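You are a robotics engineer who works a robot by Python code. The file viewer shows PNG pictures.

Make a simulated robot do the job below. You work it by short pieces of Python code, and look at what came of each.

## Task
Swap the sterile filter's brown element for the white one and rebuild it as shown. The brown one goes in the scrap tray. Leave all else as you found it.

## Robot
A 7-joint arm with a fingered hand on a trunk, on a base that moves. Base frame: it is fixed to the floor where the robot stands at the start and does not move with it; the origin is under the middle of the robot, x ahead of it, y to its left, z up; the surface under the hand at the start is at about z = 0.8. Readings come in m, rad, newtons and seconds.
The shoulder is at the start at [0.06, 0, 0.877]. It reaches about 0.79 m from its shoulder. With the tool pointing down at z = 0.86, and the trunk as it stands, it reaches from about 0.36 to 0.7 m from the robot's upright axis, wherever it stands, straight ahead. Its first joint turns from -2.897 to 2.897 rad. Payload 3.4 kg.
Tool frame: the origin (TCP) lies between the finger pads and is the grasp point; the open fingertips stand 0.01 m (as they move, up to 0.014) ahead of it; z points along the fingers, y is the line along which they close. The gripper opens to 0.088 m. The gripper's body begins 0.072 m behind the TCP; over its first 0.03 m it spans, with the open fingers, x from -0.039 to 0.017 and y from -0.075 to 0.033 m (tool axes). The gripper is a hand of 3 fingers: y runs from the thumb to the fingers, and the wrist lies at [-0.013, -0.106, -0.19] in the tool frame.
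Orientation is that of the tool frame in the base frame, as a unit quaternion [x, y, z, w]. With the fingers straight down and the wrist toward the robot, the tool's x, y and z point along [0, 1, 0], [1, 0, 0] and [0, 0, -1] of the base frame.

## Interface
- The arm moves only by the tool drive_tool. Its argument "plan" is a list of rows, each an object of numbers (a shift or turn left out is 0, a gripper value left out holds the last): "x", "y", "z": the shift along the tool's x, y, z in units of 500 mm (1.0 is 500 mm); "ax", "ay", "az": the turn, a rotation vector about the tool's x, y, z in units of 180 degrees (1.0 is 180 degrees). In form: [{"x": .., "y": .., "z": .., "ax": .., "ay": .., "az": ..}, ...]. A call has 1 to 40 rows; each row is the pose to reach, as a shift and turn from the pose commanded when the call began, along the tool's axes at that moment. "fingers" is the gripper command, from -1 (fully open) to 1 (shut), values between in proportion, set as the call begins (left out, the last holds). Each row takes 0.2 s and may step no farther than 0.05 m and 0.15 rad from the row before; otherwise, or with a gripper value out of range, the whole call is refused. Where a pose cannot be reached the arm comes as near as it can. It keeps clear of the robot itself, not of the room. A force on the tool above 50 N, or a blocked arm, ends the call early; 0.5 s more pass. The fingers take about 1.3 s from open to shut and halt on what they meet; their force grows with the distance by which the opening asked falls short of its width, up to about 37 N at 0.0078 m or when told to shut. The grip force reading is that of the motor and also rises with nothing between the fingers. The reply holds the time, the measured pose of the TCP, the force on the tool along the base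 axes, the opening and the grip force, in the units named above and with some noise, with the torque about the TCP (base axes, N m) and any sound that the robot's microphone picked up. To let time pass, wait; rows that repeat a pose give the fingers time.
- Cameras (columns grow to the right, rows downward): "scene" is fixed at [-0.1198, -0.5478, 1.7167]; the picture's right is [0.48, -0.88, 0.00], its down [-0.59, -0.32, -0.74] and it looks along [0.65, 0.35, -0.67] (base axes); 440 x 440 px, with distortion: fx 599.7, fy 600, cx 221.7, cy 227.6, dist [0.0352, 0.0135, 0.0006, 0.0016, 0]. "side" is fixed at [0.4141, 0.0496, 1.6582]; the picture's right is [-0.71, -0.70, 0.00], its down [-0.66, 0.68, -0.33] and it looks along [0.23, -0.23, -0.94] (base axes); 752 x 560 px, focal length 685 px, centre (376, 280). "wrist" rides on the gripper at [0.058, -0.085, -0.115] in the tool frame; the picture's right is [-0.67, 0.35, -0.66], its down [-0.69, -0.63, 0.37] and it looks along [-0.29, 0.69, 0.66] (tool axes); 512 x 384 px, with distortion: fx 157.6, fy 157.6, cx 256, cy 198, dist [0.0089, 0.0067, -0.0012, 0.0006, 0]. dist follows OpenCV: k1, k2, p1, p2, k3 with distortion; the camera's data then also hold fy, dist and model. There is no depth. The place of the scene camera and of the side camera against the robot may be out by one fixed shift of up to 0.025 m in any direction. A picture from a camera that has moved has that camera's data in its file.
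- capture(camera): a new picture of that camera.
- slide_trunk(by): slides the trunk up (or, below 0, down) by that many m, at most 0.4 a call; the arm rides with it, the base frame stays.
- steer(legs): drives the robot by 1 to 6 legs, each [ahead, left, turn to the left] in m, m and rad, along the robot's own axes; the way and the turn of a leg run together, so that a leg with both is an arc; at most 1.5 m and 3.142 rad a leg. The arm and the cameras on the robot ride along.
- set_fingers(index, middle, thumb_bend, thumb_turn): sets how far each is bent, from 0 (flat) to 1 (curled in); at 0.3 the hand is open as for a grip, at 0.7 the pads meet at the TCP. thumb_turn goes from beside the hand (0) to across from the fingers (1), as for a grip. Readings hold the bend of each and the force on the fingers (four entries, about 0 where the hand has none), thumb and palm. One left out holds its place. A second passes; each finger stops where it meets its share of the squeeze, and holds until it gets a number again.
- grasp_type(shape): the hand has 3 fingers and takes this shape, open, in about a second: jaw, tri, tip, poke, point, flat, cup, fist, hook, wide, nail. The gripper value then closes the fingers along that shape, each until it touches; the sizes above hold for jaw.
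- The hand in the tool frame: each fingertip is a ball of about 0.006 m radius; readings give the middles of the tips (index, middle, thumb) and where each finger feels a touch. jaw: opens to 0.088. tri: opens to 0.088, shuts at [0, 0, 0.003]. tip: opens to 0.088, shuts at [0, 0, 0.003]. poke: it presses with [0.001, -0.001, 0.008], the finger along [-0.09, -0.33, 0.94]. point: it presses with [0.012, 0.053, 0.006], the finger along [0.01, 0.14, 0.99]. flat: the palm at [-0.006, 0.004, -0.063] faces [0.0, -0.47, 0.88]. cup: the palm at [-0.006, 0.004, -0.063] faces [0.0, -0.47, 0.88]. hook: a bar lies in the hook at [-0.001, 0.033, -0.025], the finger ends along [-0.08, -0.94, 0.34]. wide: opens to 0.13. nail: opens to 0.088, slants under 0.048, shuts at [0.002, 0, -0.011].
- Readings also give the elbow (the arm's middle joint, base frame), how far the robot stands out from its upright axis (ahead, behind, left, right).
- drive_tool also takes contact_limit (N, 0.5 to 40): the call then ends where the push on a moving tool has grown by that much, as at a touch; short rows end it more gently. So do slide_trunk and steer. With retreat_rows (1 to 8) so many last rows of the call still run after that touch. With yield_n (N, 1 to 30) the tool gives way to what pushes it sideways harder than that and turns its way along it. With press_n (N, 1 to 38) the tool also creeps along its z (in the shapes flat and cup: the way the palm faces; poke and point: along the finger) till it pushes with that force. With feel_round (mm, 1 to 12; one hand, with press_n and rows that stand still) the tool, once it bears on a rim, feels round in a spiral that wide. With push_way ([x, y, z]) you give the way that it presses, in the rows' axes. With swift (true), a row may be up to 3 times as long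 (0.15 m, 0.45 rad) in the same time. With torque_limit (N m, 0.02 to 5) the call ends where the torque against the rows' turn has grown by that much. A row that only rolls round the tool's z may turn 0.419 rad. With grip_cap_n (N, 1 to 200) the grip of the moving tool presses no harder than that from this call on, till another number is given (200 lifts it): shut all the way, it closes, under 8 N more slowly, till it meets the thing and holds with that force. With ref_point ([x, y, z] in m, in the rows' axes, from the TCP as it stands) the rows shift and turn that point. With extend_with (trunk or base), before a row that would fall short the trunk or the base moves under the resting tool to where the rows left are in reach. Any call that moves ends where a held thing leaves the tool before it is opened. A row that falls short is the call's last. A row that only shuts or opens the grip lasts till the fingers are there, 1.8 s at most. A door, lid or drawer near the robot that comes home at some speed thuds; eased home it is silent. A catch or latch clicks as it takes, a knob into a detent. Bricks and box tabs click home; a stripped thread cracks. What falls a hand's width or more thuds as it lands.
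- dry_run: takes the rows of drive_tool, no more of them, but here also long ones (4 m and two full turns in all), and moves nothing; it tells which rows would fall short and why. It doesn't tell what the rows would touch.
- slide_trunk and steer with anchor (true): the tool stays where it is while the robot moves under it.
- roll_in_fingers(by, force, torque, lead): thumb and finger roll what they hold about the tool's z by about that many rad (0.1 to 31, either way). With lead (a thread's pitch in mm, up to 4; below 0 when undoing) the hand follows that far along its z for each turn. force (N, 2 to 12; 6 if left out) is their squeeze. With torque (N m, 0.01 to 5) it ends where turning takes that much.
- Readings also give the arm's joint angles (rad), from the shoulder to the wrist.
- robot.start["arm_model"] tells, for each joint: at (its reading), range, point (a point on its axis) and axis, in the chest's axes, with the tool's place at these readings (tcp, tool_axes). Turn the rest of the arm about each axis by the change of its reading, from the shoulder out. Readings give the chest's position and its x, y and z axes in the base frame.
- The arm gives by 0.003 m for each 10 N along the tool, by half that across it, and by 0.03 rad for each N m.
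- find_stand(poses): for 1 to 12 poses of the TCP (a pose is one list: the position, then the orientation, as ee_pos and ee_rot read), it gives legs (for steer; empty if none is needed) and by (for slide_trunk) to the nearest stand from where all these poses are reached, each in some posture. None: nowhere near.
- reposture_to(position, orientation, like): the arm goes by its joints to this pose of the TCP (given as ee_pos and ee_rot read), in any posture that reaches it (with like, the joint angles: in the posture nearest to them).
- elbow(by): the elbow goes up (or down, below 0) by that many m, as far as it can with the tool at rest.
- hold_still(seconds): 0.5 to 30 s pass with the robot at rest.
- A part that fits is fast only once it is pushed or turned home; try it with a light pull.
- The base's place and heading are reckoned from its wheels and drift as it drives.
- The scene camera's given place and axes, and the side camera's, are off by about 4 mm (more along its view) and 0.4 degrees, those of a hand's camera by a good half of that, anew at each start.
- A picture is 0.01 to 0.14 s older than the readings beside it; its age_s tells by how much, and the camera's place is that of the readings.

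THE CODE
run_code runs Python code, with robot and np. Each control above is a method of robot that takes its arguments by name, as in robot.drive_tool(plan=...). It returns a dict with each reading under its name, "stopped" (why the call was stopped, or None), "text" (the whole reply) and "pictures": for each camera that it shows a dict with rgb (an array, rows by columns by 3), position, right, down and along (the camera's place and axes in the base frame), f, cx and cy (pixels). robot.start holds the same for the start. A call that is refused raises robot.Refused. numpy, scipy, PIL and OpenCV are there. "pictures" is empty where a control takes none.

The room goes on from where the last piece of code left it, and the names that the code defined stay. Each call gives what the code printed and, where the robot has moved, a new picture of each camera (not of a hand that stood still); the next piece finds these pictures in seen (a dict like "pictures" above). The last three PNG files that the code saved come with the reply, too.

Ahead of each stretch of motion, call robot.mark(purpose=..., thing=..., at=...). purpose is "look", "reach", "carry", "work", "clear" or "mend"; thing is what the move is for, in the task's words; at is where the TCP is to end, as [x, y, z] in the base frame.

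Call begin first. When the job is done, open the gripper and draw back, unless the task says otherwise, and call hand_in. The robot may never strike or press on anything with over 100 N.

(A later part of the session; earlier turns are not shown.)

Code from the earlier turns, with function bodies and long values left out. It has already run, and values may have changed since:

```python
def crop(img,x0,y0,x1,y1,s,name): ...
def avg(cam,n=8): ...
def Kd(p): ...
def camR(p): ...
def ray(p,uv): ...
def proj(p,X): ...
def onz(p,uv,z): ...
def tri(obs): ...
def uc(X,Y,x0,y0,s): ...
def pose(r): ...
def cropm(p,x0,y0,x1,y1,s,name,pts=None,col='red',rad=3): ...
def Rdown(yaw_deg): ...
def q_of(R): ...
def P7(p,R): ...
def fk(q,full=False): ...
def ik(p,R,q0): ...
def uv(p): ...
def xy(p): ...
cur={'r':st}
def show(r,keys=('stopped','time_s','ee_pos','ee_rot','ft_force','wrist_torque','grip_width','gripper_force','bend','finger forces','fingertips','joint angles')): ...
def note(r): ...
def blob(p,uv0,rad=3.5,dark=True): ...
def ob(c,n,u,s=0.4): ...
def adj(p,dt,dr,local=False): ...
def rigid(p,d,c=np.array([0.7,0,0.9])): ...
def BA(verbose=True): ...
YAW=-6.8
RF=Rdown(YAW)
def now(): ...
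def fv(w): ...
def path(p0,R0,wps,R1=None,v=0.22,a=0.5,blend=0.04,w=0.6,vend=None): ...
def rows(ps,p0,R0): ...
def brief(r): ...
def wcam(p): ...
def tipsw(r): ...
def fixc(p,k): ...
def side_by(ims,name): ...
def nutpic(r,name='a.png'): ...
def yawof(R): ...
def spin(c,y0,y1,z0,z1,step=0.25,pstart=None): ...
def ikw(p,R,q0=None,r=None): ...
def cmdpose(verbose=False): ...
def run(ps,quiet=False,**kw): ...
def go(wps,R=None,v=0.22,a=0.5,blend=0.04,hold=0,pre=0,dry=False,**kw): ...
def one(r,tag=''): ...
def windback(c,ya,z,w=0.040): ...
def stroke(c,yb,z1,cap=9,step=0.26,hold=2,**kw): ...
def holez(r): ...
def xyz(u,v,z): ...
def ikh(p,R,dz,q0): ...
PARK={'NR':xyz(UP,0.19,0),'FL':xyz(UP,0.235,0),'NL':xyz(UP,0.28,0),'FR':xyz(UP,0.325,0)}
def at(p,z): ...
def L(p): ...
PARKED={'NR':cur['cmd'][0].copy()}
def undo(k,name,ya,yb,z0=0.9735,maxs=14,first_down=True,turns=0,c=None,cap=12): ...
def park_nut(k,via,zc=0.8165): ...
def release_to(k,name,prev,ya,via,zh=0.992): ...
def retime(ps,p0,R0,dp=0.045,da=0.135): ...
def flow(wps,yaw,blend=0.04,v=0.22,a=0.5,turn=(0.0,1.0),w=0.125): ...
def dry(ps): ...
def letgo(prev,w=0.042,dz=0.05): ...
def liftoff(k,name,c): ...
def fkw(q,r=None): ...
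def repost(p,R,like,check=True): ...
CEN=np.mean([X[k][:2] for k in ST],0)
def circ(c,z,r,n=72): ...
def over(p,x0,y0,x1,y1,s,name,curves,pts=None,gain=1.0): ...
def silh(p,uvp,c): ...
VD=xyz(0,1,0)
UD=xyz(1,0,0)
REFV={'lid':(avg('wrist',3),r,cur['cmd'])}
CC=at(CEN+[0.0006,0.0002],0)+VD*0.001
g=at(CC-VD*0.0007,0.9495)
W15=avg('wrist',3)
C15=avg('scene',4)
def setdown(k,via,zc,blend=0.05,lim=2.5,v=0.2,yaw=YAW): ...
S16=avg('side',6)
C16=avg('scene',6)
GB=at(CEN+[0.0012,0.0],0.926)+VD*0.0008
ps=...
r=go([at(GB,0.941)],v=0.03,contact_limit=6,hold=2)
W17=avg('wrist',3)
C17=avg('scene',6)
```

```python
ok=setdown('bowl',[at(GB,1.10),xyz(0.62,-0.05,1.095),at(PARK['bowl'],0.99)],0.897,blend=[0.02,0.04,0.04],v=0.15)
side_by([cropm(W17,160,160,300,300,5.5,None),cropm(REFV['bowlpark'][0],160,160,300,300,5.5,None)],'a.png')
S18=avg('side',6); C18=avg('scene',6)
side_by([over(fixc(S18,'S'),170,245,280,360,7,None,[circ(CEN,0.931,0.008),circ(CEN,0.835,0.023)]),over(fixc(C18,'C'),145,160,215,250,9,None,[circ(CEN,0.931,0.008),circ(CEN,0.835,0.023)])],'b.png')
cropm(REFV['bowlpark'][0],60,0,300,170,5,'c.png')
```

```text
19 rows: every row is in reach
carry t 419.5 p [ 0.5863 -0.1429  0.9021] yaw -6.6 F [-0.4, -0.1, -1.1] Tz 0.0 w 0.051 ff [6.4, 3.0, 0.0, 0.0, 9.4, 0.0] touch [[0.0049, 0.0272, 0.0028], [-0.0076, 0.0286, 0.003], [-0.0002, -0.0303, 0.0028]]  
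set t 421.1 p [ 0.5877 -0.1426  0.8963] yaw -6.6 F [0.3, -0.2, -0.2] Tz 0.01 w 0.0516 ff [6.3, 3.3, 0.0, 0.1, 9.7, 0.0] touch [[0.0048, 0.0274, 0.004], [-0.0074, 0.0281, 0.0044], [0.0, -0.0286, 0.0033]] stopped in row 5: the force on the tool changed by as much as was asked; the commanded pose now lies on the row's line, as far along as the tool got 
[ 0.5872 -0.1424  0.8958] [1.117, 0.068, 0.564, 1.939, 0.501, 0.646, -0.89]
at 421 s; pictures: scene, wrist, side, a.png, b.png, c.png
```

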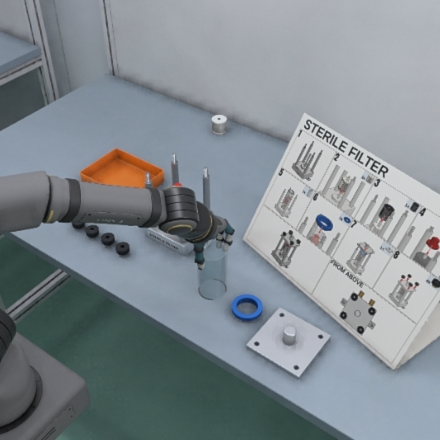

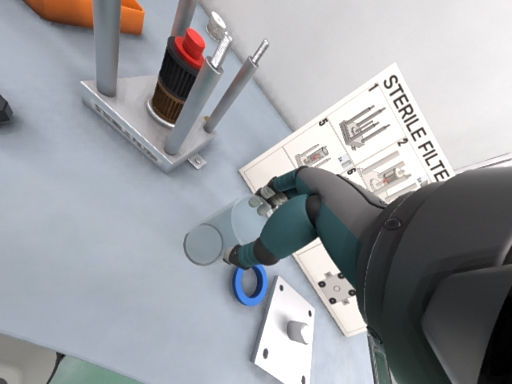

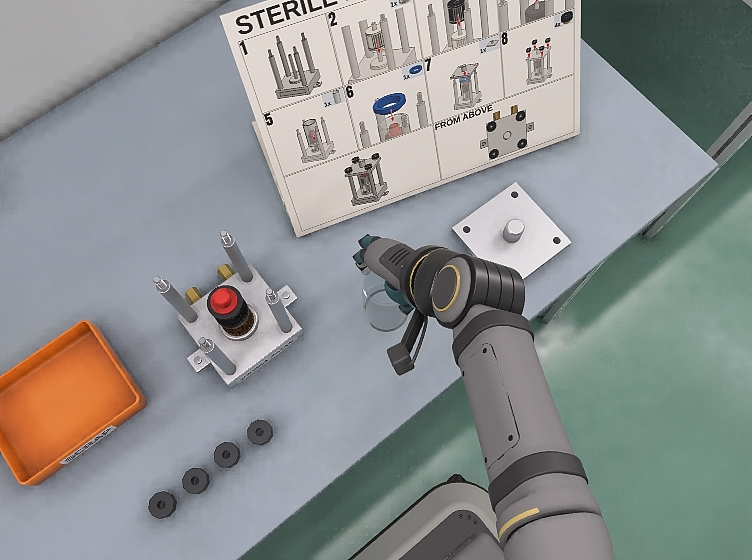

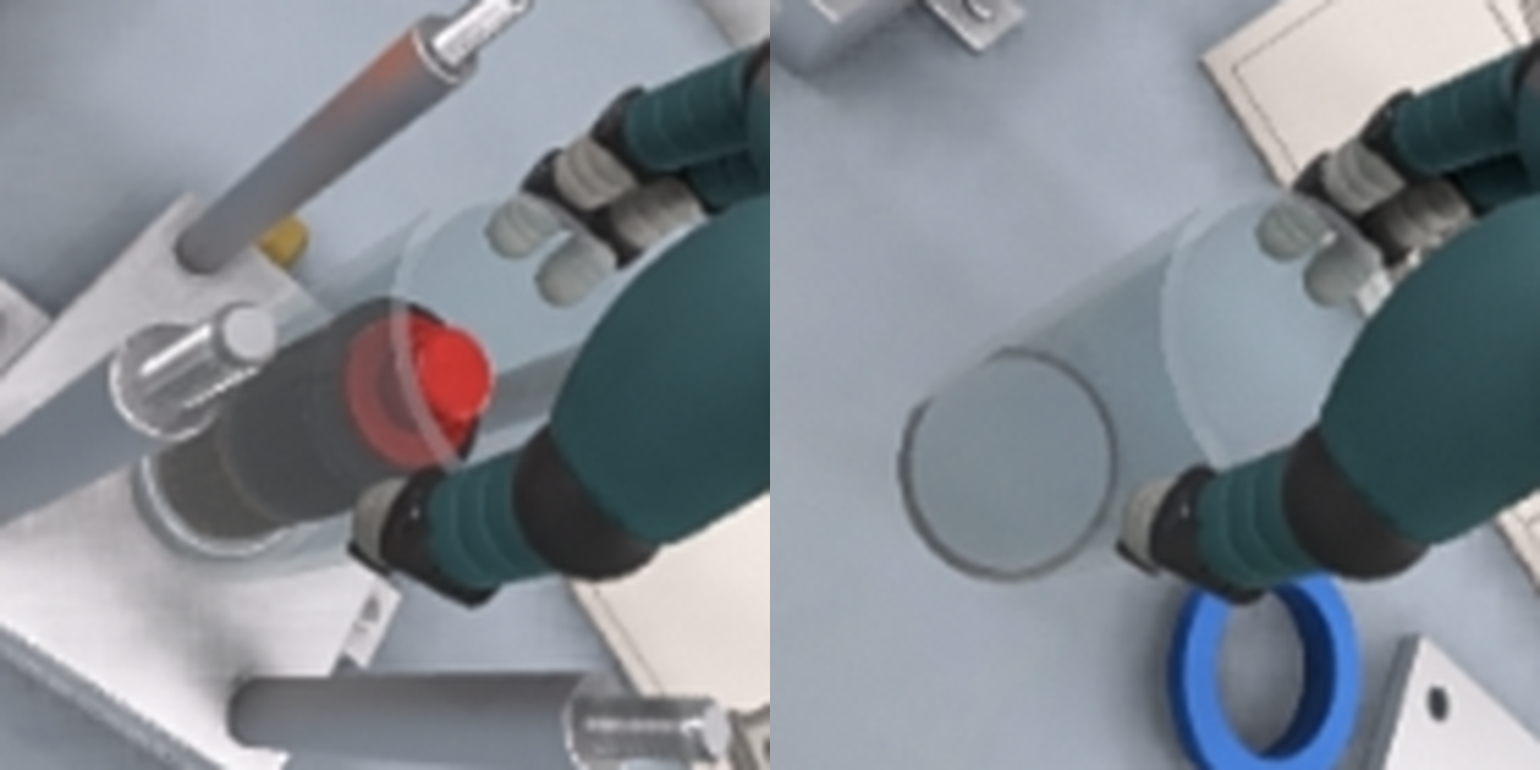

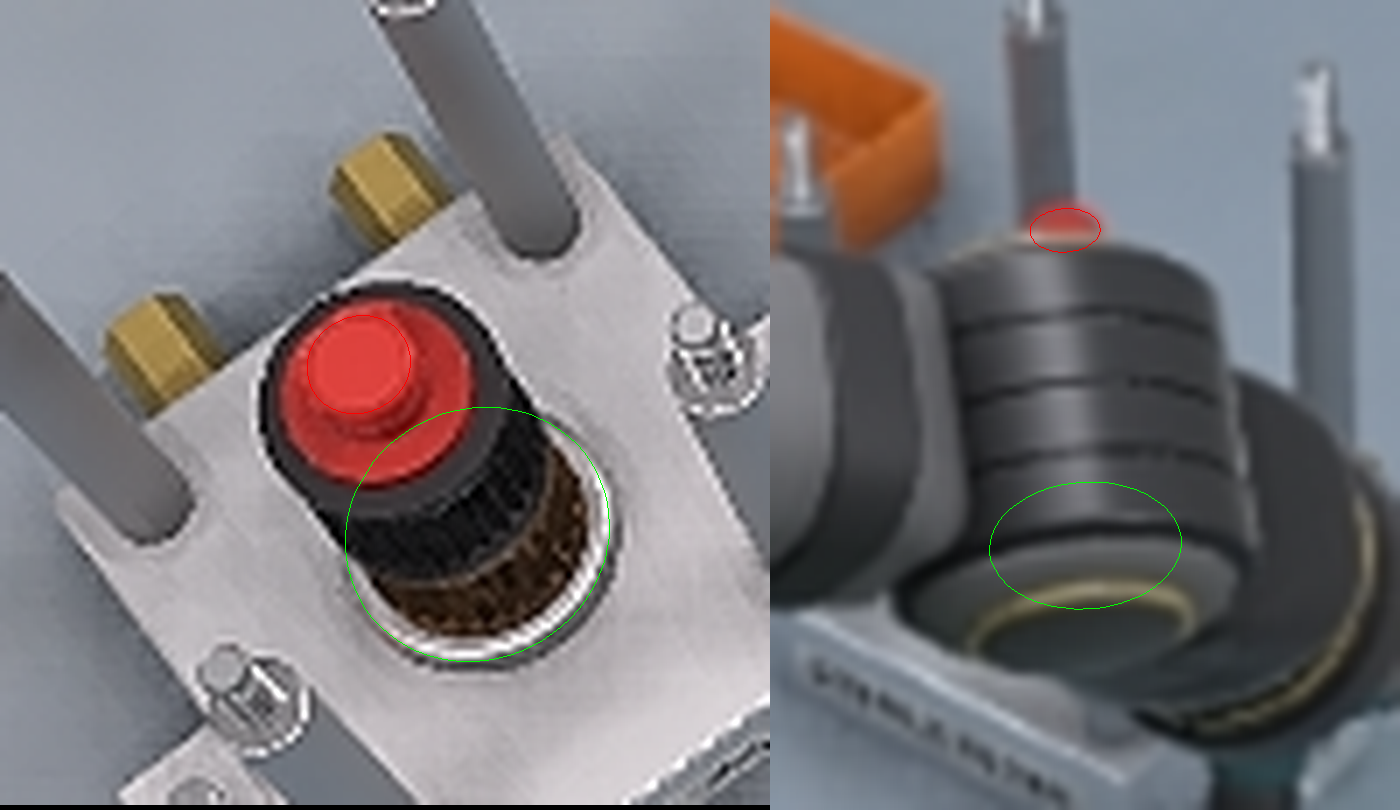

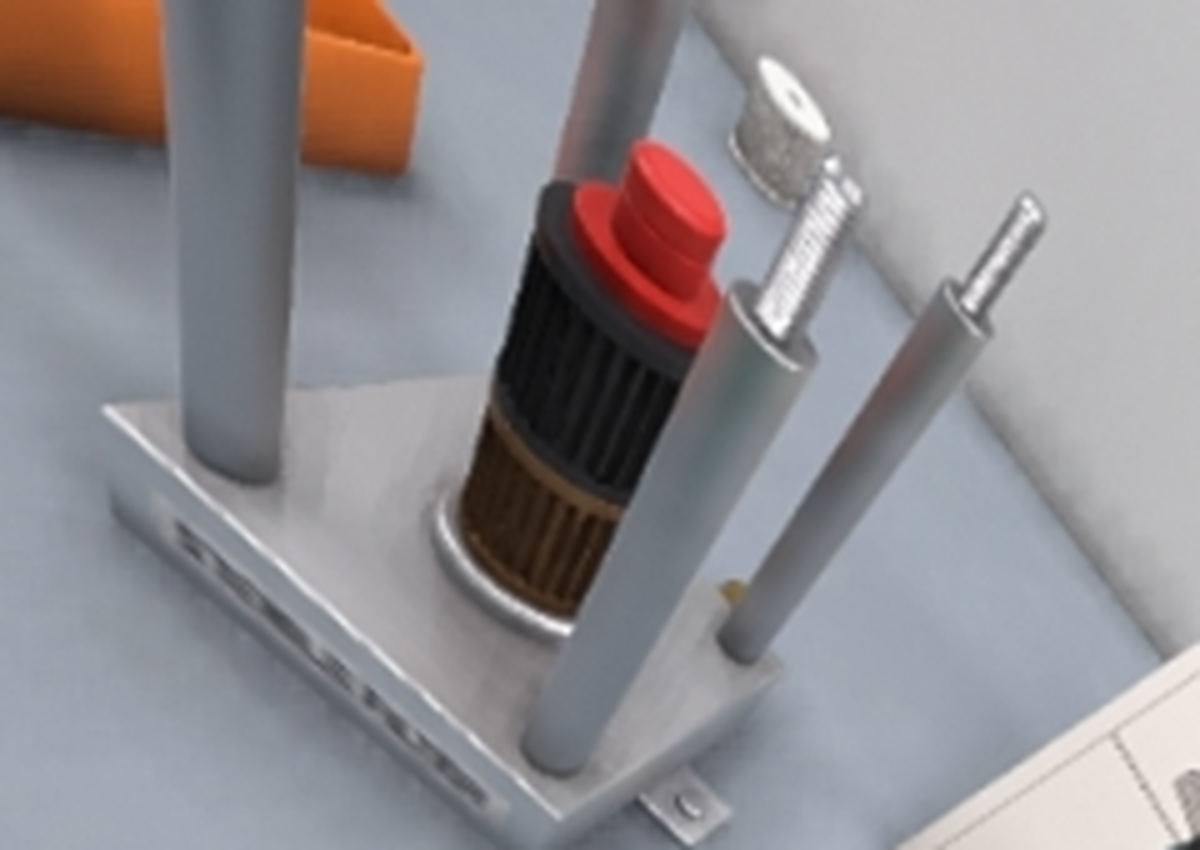

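```python
letgo('clear bowl',w=0.076)
GC=at(CEN+[0.0010,0.0001],0.929)+VD*0.0008
robot.mark(purpose='reach',thing='red cap',at=L(GC))
ps=flow([at(cur['cmd'][0],0.96),xyz(0.635,-0.01,1.012),at(GC,1.012),at(GC,0.96),GC],YAW,blend=[0.03,0.04,0.025,0.005],a=0.35)
k=next(i for i,(p,_) in enumerate(ps) if p[2]>0.945)+1
if dry(ps):
    r=run(ps[:k],quiet=True); r=run(ps[k:],fingers=fv(0.036))
W19=avg('wrist',3); C19=avg('scene',4)
over(wcam(W19),170,160,300,300,8,'a.png',[circ(CEN,0.931,0.0088),circ(CEN,0.917,0.015)],list(tipsw(r)))
over(fixc(C19,'C'),140,145,215,220,13,'b.png',[circ(CEN,0.931,0.0088)],list(tipsw(r)))
```

```text
11 rows: every row is in reach
time_s: 425.5 | ee_pos: [0.7, 0.0027, 0.9283] | ee_rot: [0.747, 0.664, 0.0, -0.001] | ft_force: [0.0, 0.2, 0.1] | wrist_torque: [-0.02, 0.01, -0.02] | grip_width: 0.0355 | gripper_force: 0.0 | bend: [0.54, 0.53, 0.53, 1.0] | finger forces: [0.1, 0.1, 0.0, 0.0, 0.1, 0.1] | fingertips: [[0.0056, 0.0241, 0.0045], [-0.0087, 0.0241, 0.0028], [0.0008, -0.0249, 0.0021]] | joint angles: [0.681, 0.218, 0.684, 1.689, -0.171, 0.641, 0.051] | joints allow a turn about the tool's z of: [1.92, -1.745]
at 426 s; pictures: scene, wrist, side, a.png, b.png
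```

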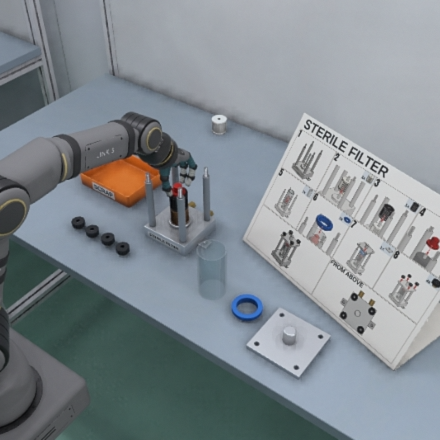

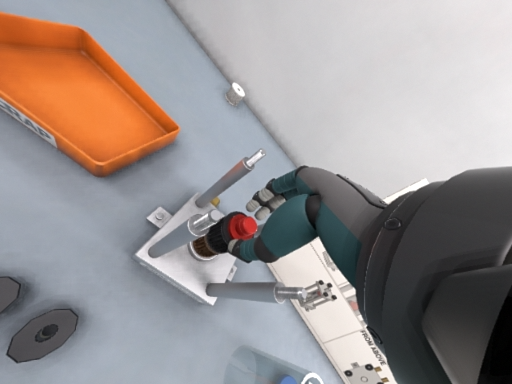

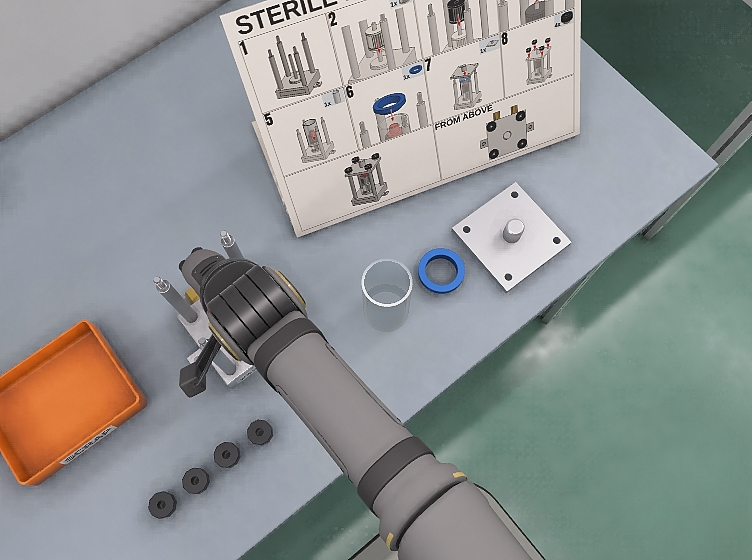

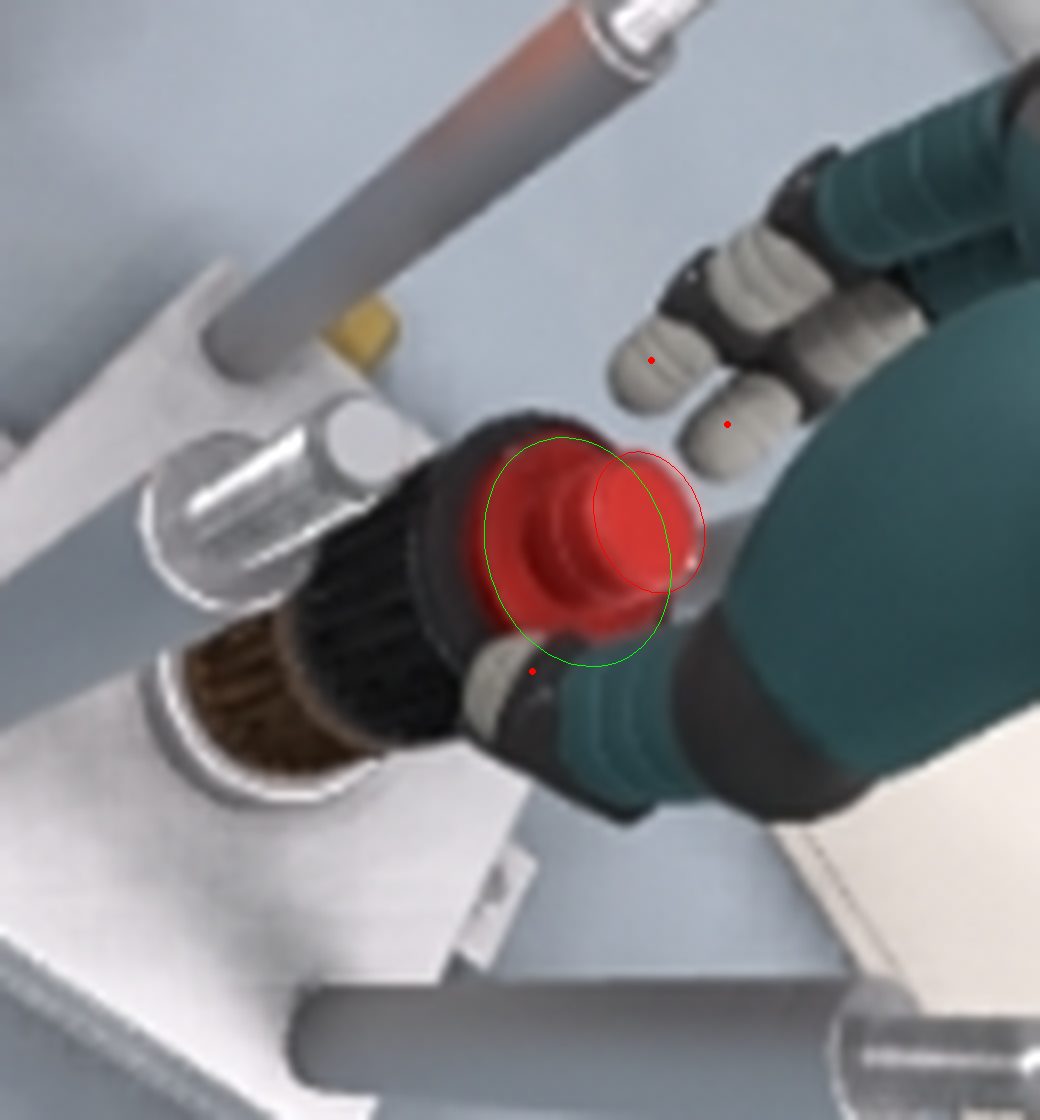

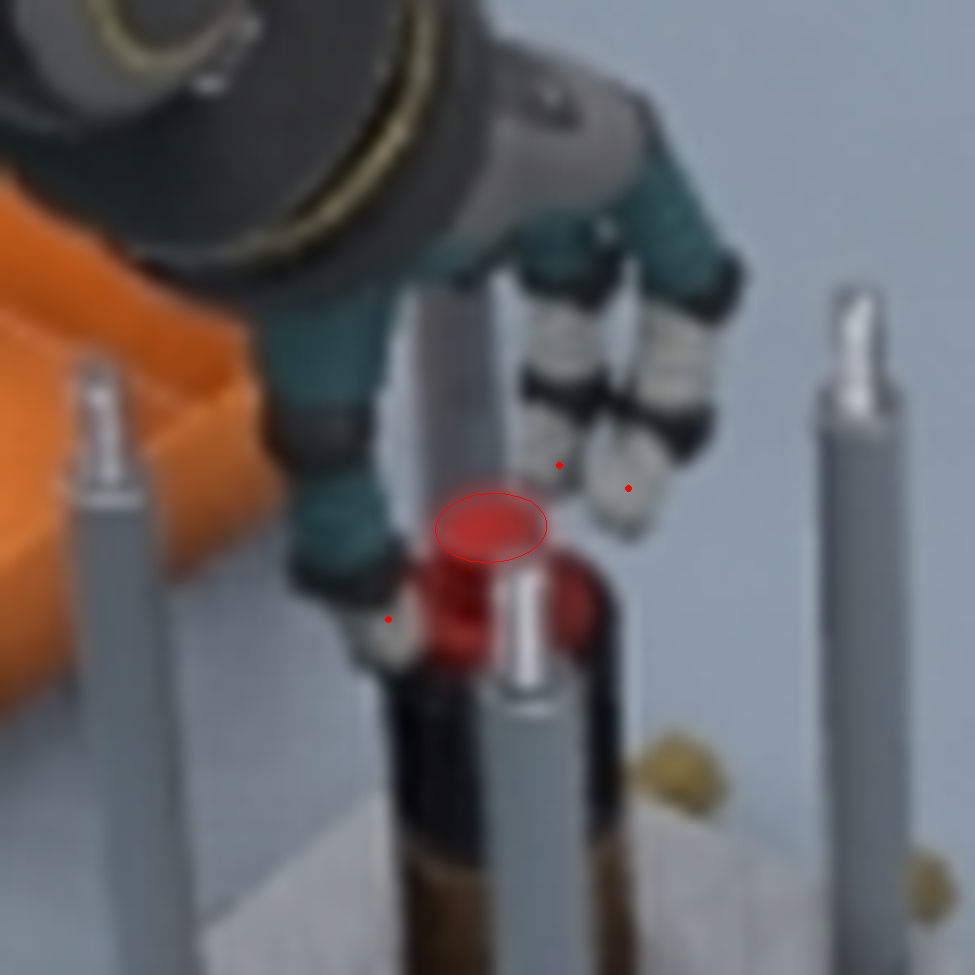

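```python
GC=GC-UD*0.0008
r=run([(GC,RF)]*3,fingers=1,grip_cap_n=10)
REFV['cap']=(avg('wrist',3),r,cur['cmd'])
PARK['cap']=xyz(0.572,0.092,0)
robot.mark(purpose='work',thing='red cap',at=L(at(GC,0.955)))
r=go([at(GC,0.955)],v=0.02,contact_limit=4,hold=2)
W20=avg('wrist',3); C20=avg('scene',6); REFV['capup']=(W20,r,cur['cmd'])
side_by([cropm(REFV['cap'][0],180,170,290,280,7,None),cropm(W20,180,170,290,280,7,None)],'a.png')
cropm(C20,145,140,215,220,12,'b.png')
```

```text
time_s: 428.0 | ee_pos: [0.6996, 0.0025, 0.9279] | ee_rot: [0.747, 0.664, 0.0, 0.0] | ft_force: [2.3, -0.8, 0.3] | mean force: [2.2, -0.17, 0.15] | wrist_torque: [-0.04, -0.03, -0.01] | grip_width: 0.0108 | gripper_force: 9.4 | bend: [0.65, 0.65, 0.65, 1.0] | finger forces: [6.5, 5.5, 0.1, 0.0, 8.6, 0.0] | fingertips: [[0.0046, 0.0124, 0.0028], [-0.0097, 0.0107, 0.0037], [0.0007, -0.0114, 0.0016]] | touch: [[0.003, 0.0091, 0.003], [-0.0074, 0.0089, 0.0036], [-0.0004, -0.0073, 0.0031]] | joint angles: [0.682, 0.215, 0.686, 1.695, -0.169, 0.637, 0.047] | joints allow a turn about the tool's z of: [1.92, -1.745]
time_s: 429.1 | ee_pos: [0.6984, 0.0019, 0.9296] | ee_rot: [0.749, 0.663, 0.001, 0.0] | ft_force: [0.3, 0.4, 1.2] | wrist_torque: [0.0, -0.03, 0.0] | grip_width: 0.0107 | gripper_force: 7.2 | bend: [0.65, 0.65, 0.65, 1.0] | finger forces: [3.5, 4.0, 0.0, 0.0, 7.1, 0.0] | fingertips: [[0.0046, 0.0124, 0.0028], [-0.0098, 0.01, 0.004], [0.0002, -0.012, 0.0027]] | touch: [[0.0048, 0.0077, 0.0024], [-0.0073, 0.0073, 0.0047], [-0.0014, -0.0082, 0.0029]] | joint angles: [0.679, 0.216, 0.682, 1.689, -0.169, 0.642, 0.047] | joints allow a turn about the tool's z of: [1.92, -1.745] | heard: pop | stopped in row 3: the force on the tool changed by as much as was asked; the commanded pose now lies on the row's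 line, as far along as the tool got
at 429 s; pictures: scene, wrist, side, a.png, b.png
```

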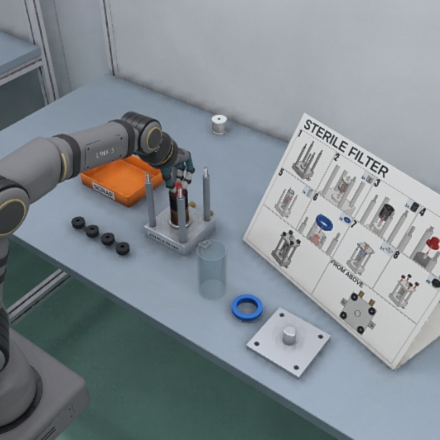

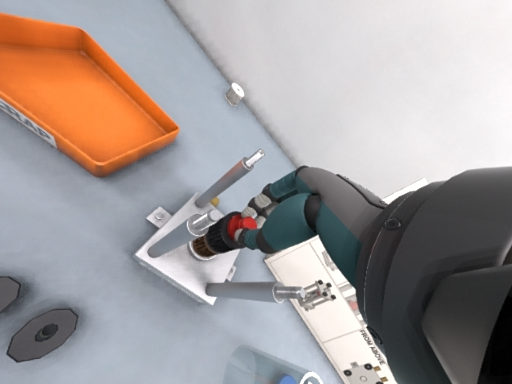

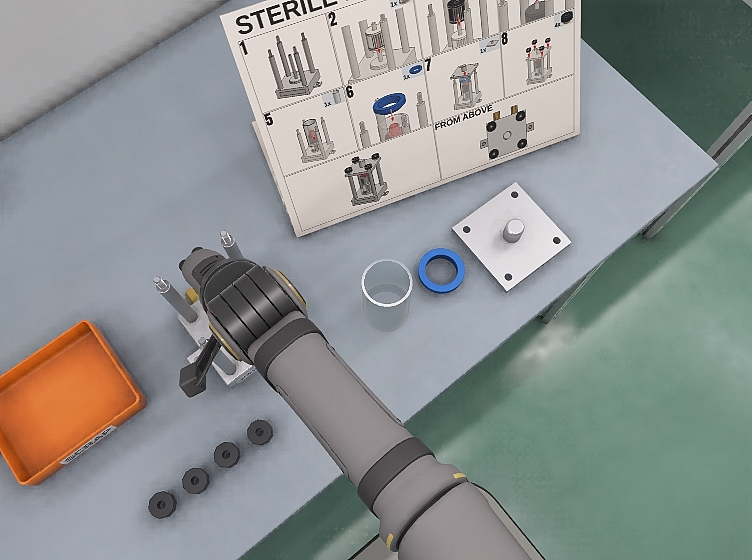

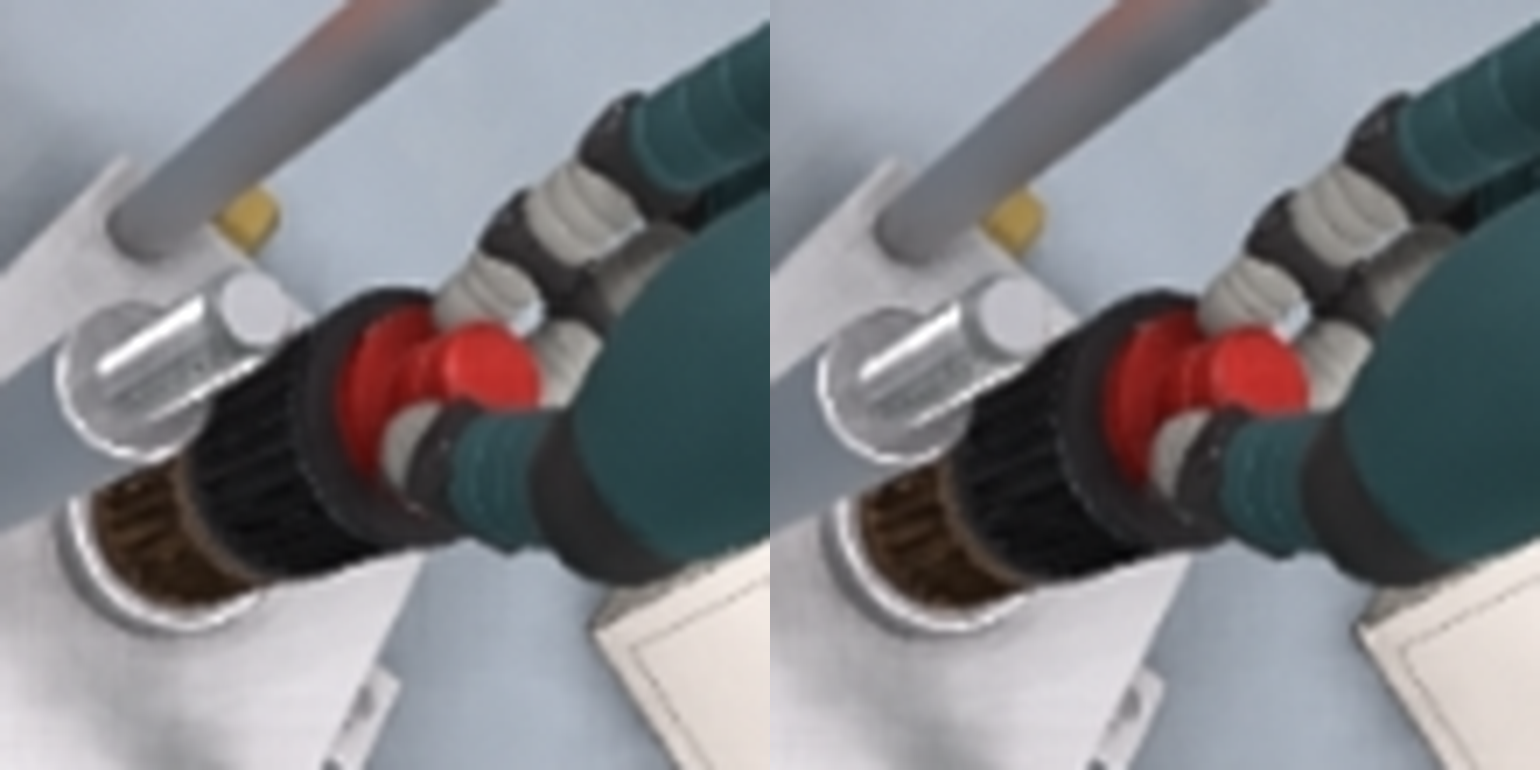

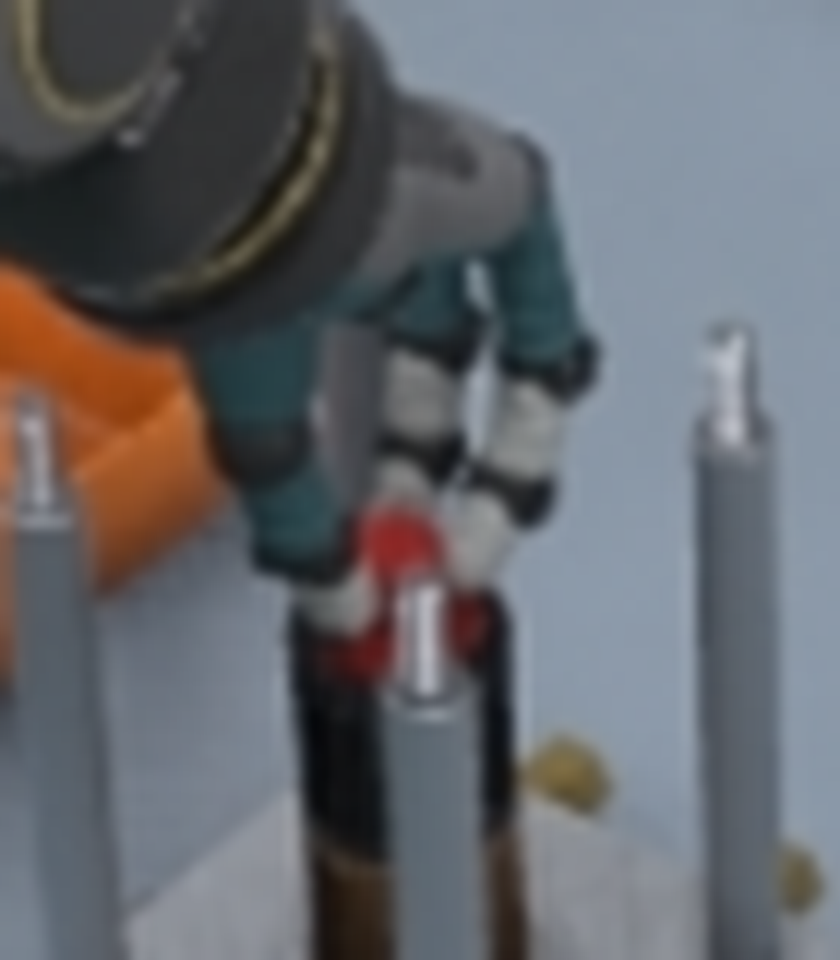

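```python
robot.mark(purpose='carry',thing='red cap',at=L(at(PARK['cap'],0.816)))
print(cur['cmd'][0])
r=go([at(GC,0.957)],v=0.025,contact_limit=8,fingers=1,grip_cap_n=12)
W20=avg('wrist',3); C20=avg('scene',6); REFV['capup']=(W20,r,cur['cmd'])
side_by([cropm(REFV['cap'][0],180,170,290,280,7,None),cropm(W20,180,170,290,280,7,None)],'a.png')
cropm(C20,145,140,215,220,12,'b.png')
```

```text
[0.6979 0.002  0.93  ]
time_s: 430.9 | ee_pos: [0.6972, 0.0021, 0.9579] | ee_rot: [0.748, 0.664, 0.0, -0.001] | ft_force: [0.3, 0.0, 0.0] | wrist_torque: [0.01, -0.01, -0.01] | grip_width: 0.0085 | gripper_force: 7.6 | bend: [0.65, 0.65, 0.65, 1.0] | finger forces: [4.3, 4.2, 0.0, 0.1, 7.7, 0.0] | fingertips: [[0.0057, 0.0108, 0.0027], [-0.0093, 0.0106, 0.0042], [-0.0008, -0.012, 0.0025]] | touch: [[0.0042, 0.0075, 0.0041], [-0.0065, 0.0071, 0.0042], [0.0, -0.0078, 0.0032]] | joint angles: [0.684, 0.197, 0.688, 1.62, -0.141, 0.726, 0.028] | joints allow a turn about the tool's z of: [1.92, -1.571]
at 431 s; pictures: scene, wrist, side, a.png, b.png
```

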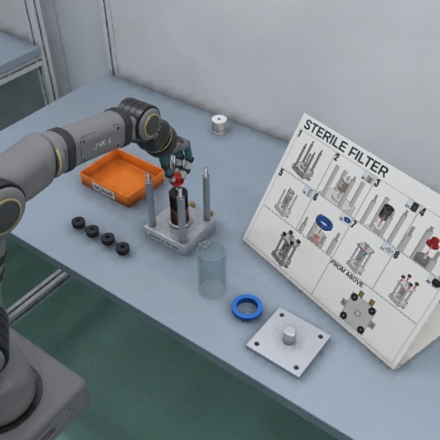

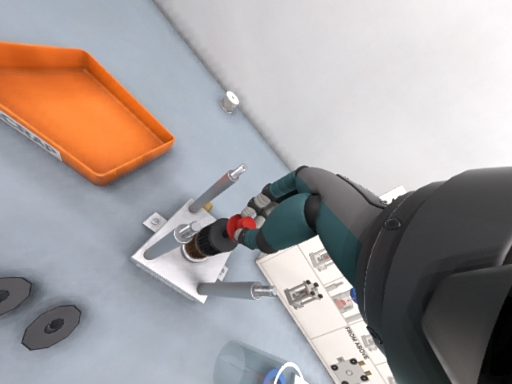

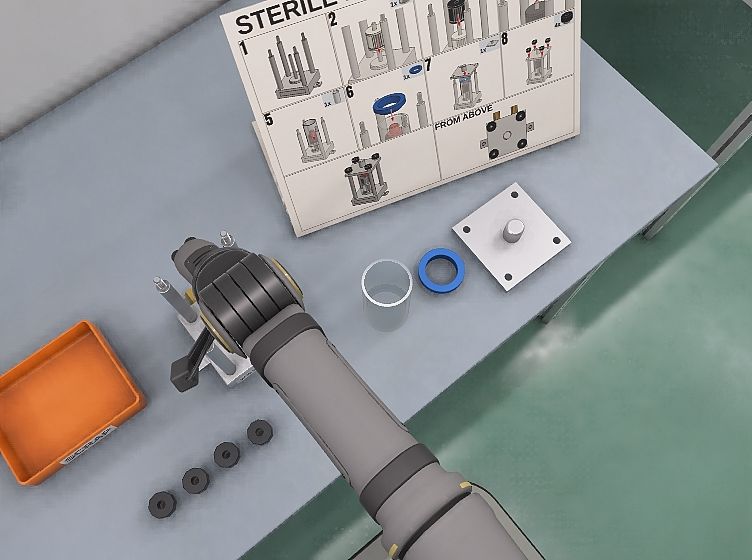

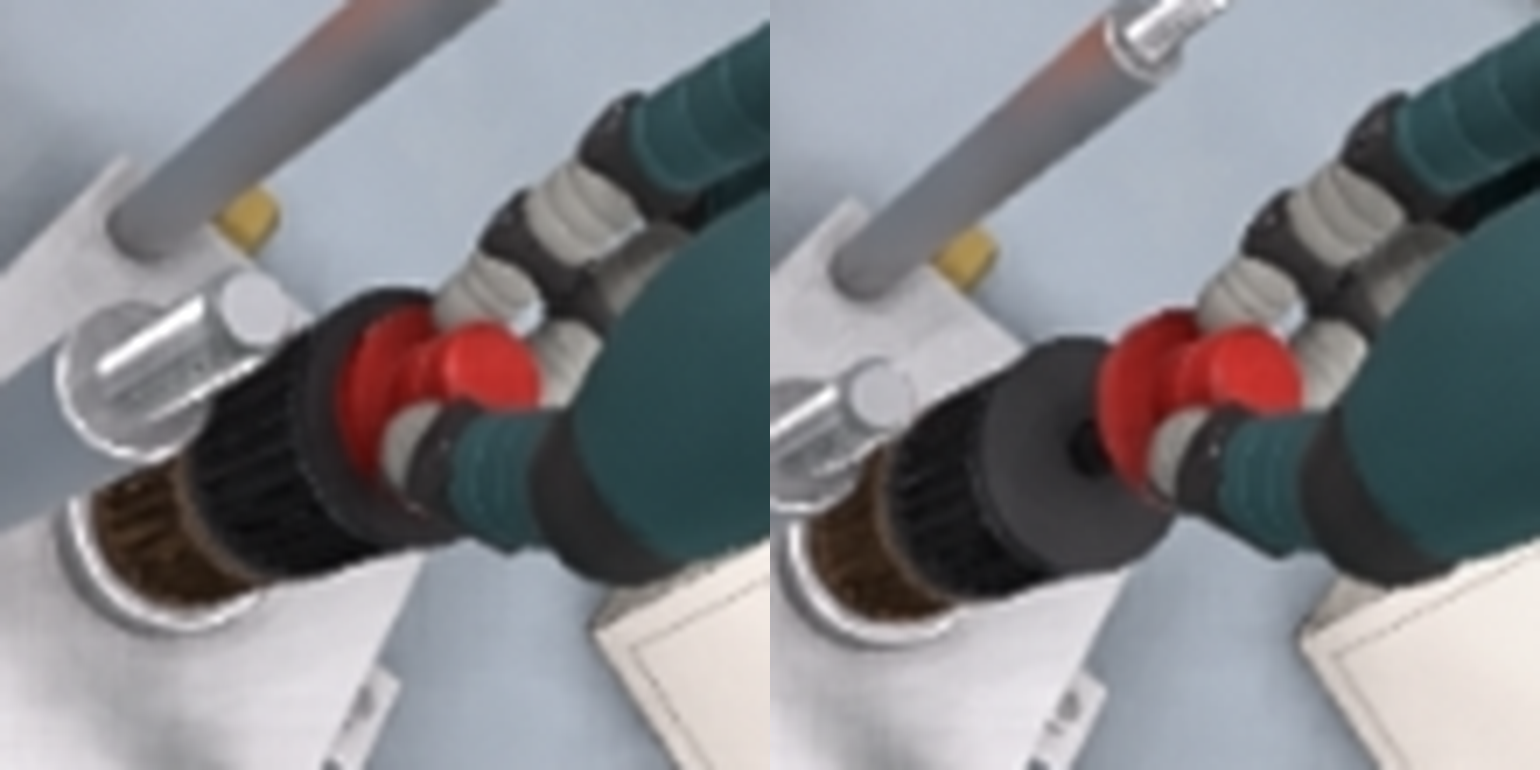

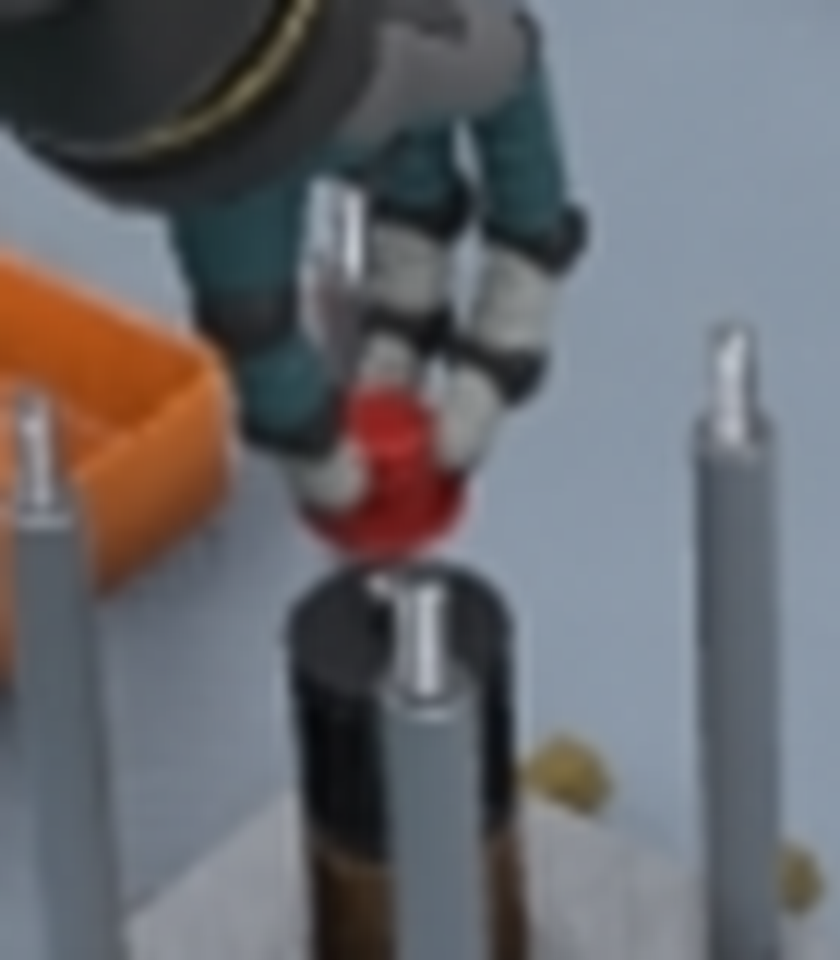

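```python
ok=setdown('cap',[at(GC,1.0),at(PARK['cap'],1.0),at(PARK['cap'],0.9)],0.8165,blend=[0.025,0.04,0.03])
side_by([cropm(W20,180,170,290,280,7,None),cropm(REFV['cappark'][0],180,170,290,280,7,None)],'a.png')
S21=avg('side',6); C21=avg('scene',6)
side_by([over(fixc(S21,'S'),185,260,270,350,9,None,[circ(CEN,0.912,0.0195),circ(CEN,0.925,0.003)]),over(fixc(C21,'C'),145,160,215,250,9,None,[circ(CEN,0.912,0.0195),circ(CEN,0.925,0.003)])],'b.png')
cropm(REFV['cappark'][0],280,40,480,200,6,'c.png')
```

```text
11 rows: every row is in reach
carry t 433.6 p [0.5791 0.0221 0.8219] yaw -6.8 F [-0.6, 0.7, 0.5] Tz -0.02 w 0.0099 ff [5.1, 4.6, 0.0, 0.0, 7.6, 0.1] touch [[0.0035, 0.0075, 0.0027], [-0.0071, 0.0069, 0.0045], [0.0004, -0.0078, 0.0022]]  
set t 435.2 p [0.5798 0.0204 0.8158] yaw -6.8 F [0.5, 0.0, 1.8] Tz -0.03 w 0.0108 ff [7.0, 5.5, 0.1, 0.0, 10.3, 0.0] touch [[0.0028, 0.0087, 0.0023], [-0.0072, 0.0073, 0.0031], [-0.0002, -0.008, 0.003]] stopped in row 5: the force on the tool changed by as much as was asked; the commanded pose now lies on the row's line, as far along as the tool got 
[0.579  0.0214 0.8153] [0.616, -0.094, 0.51, 2.388, 0.497, 0.218, -0.546]
at 435 s; pictures: scene, wrist, side, a.png, b.png, c.png
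```

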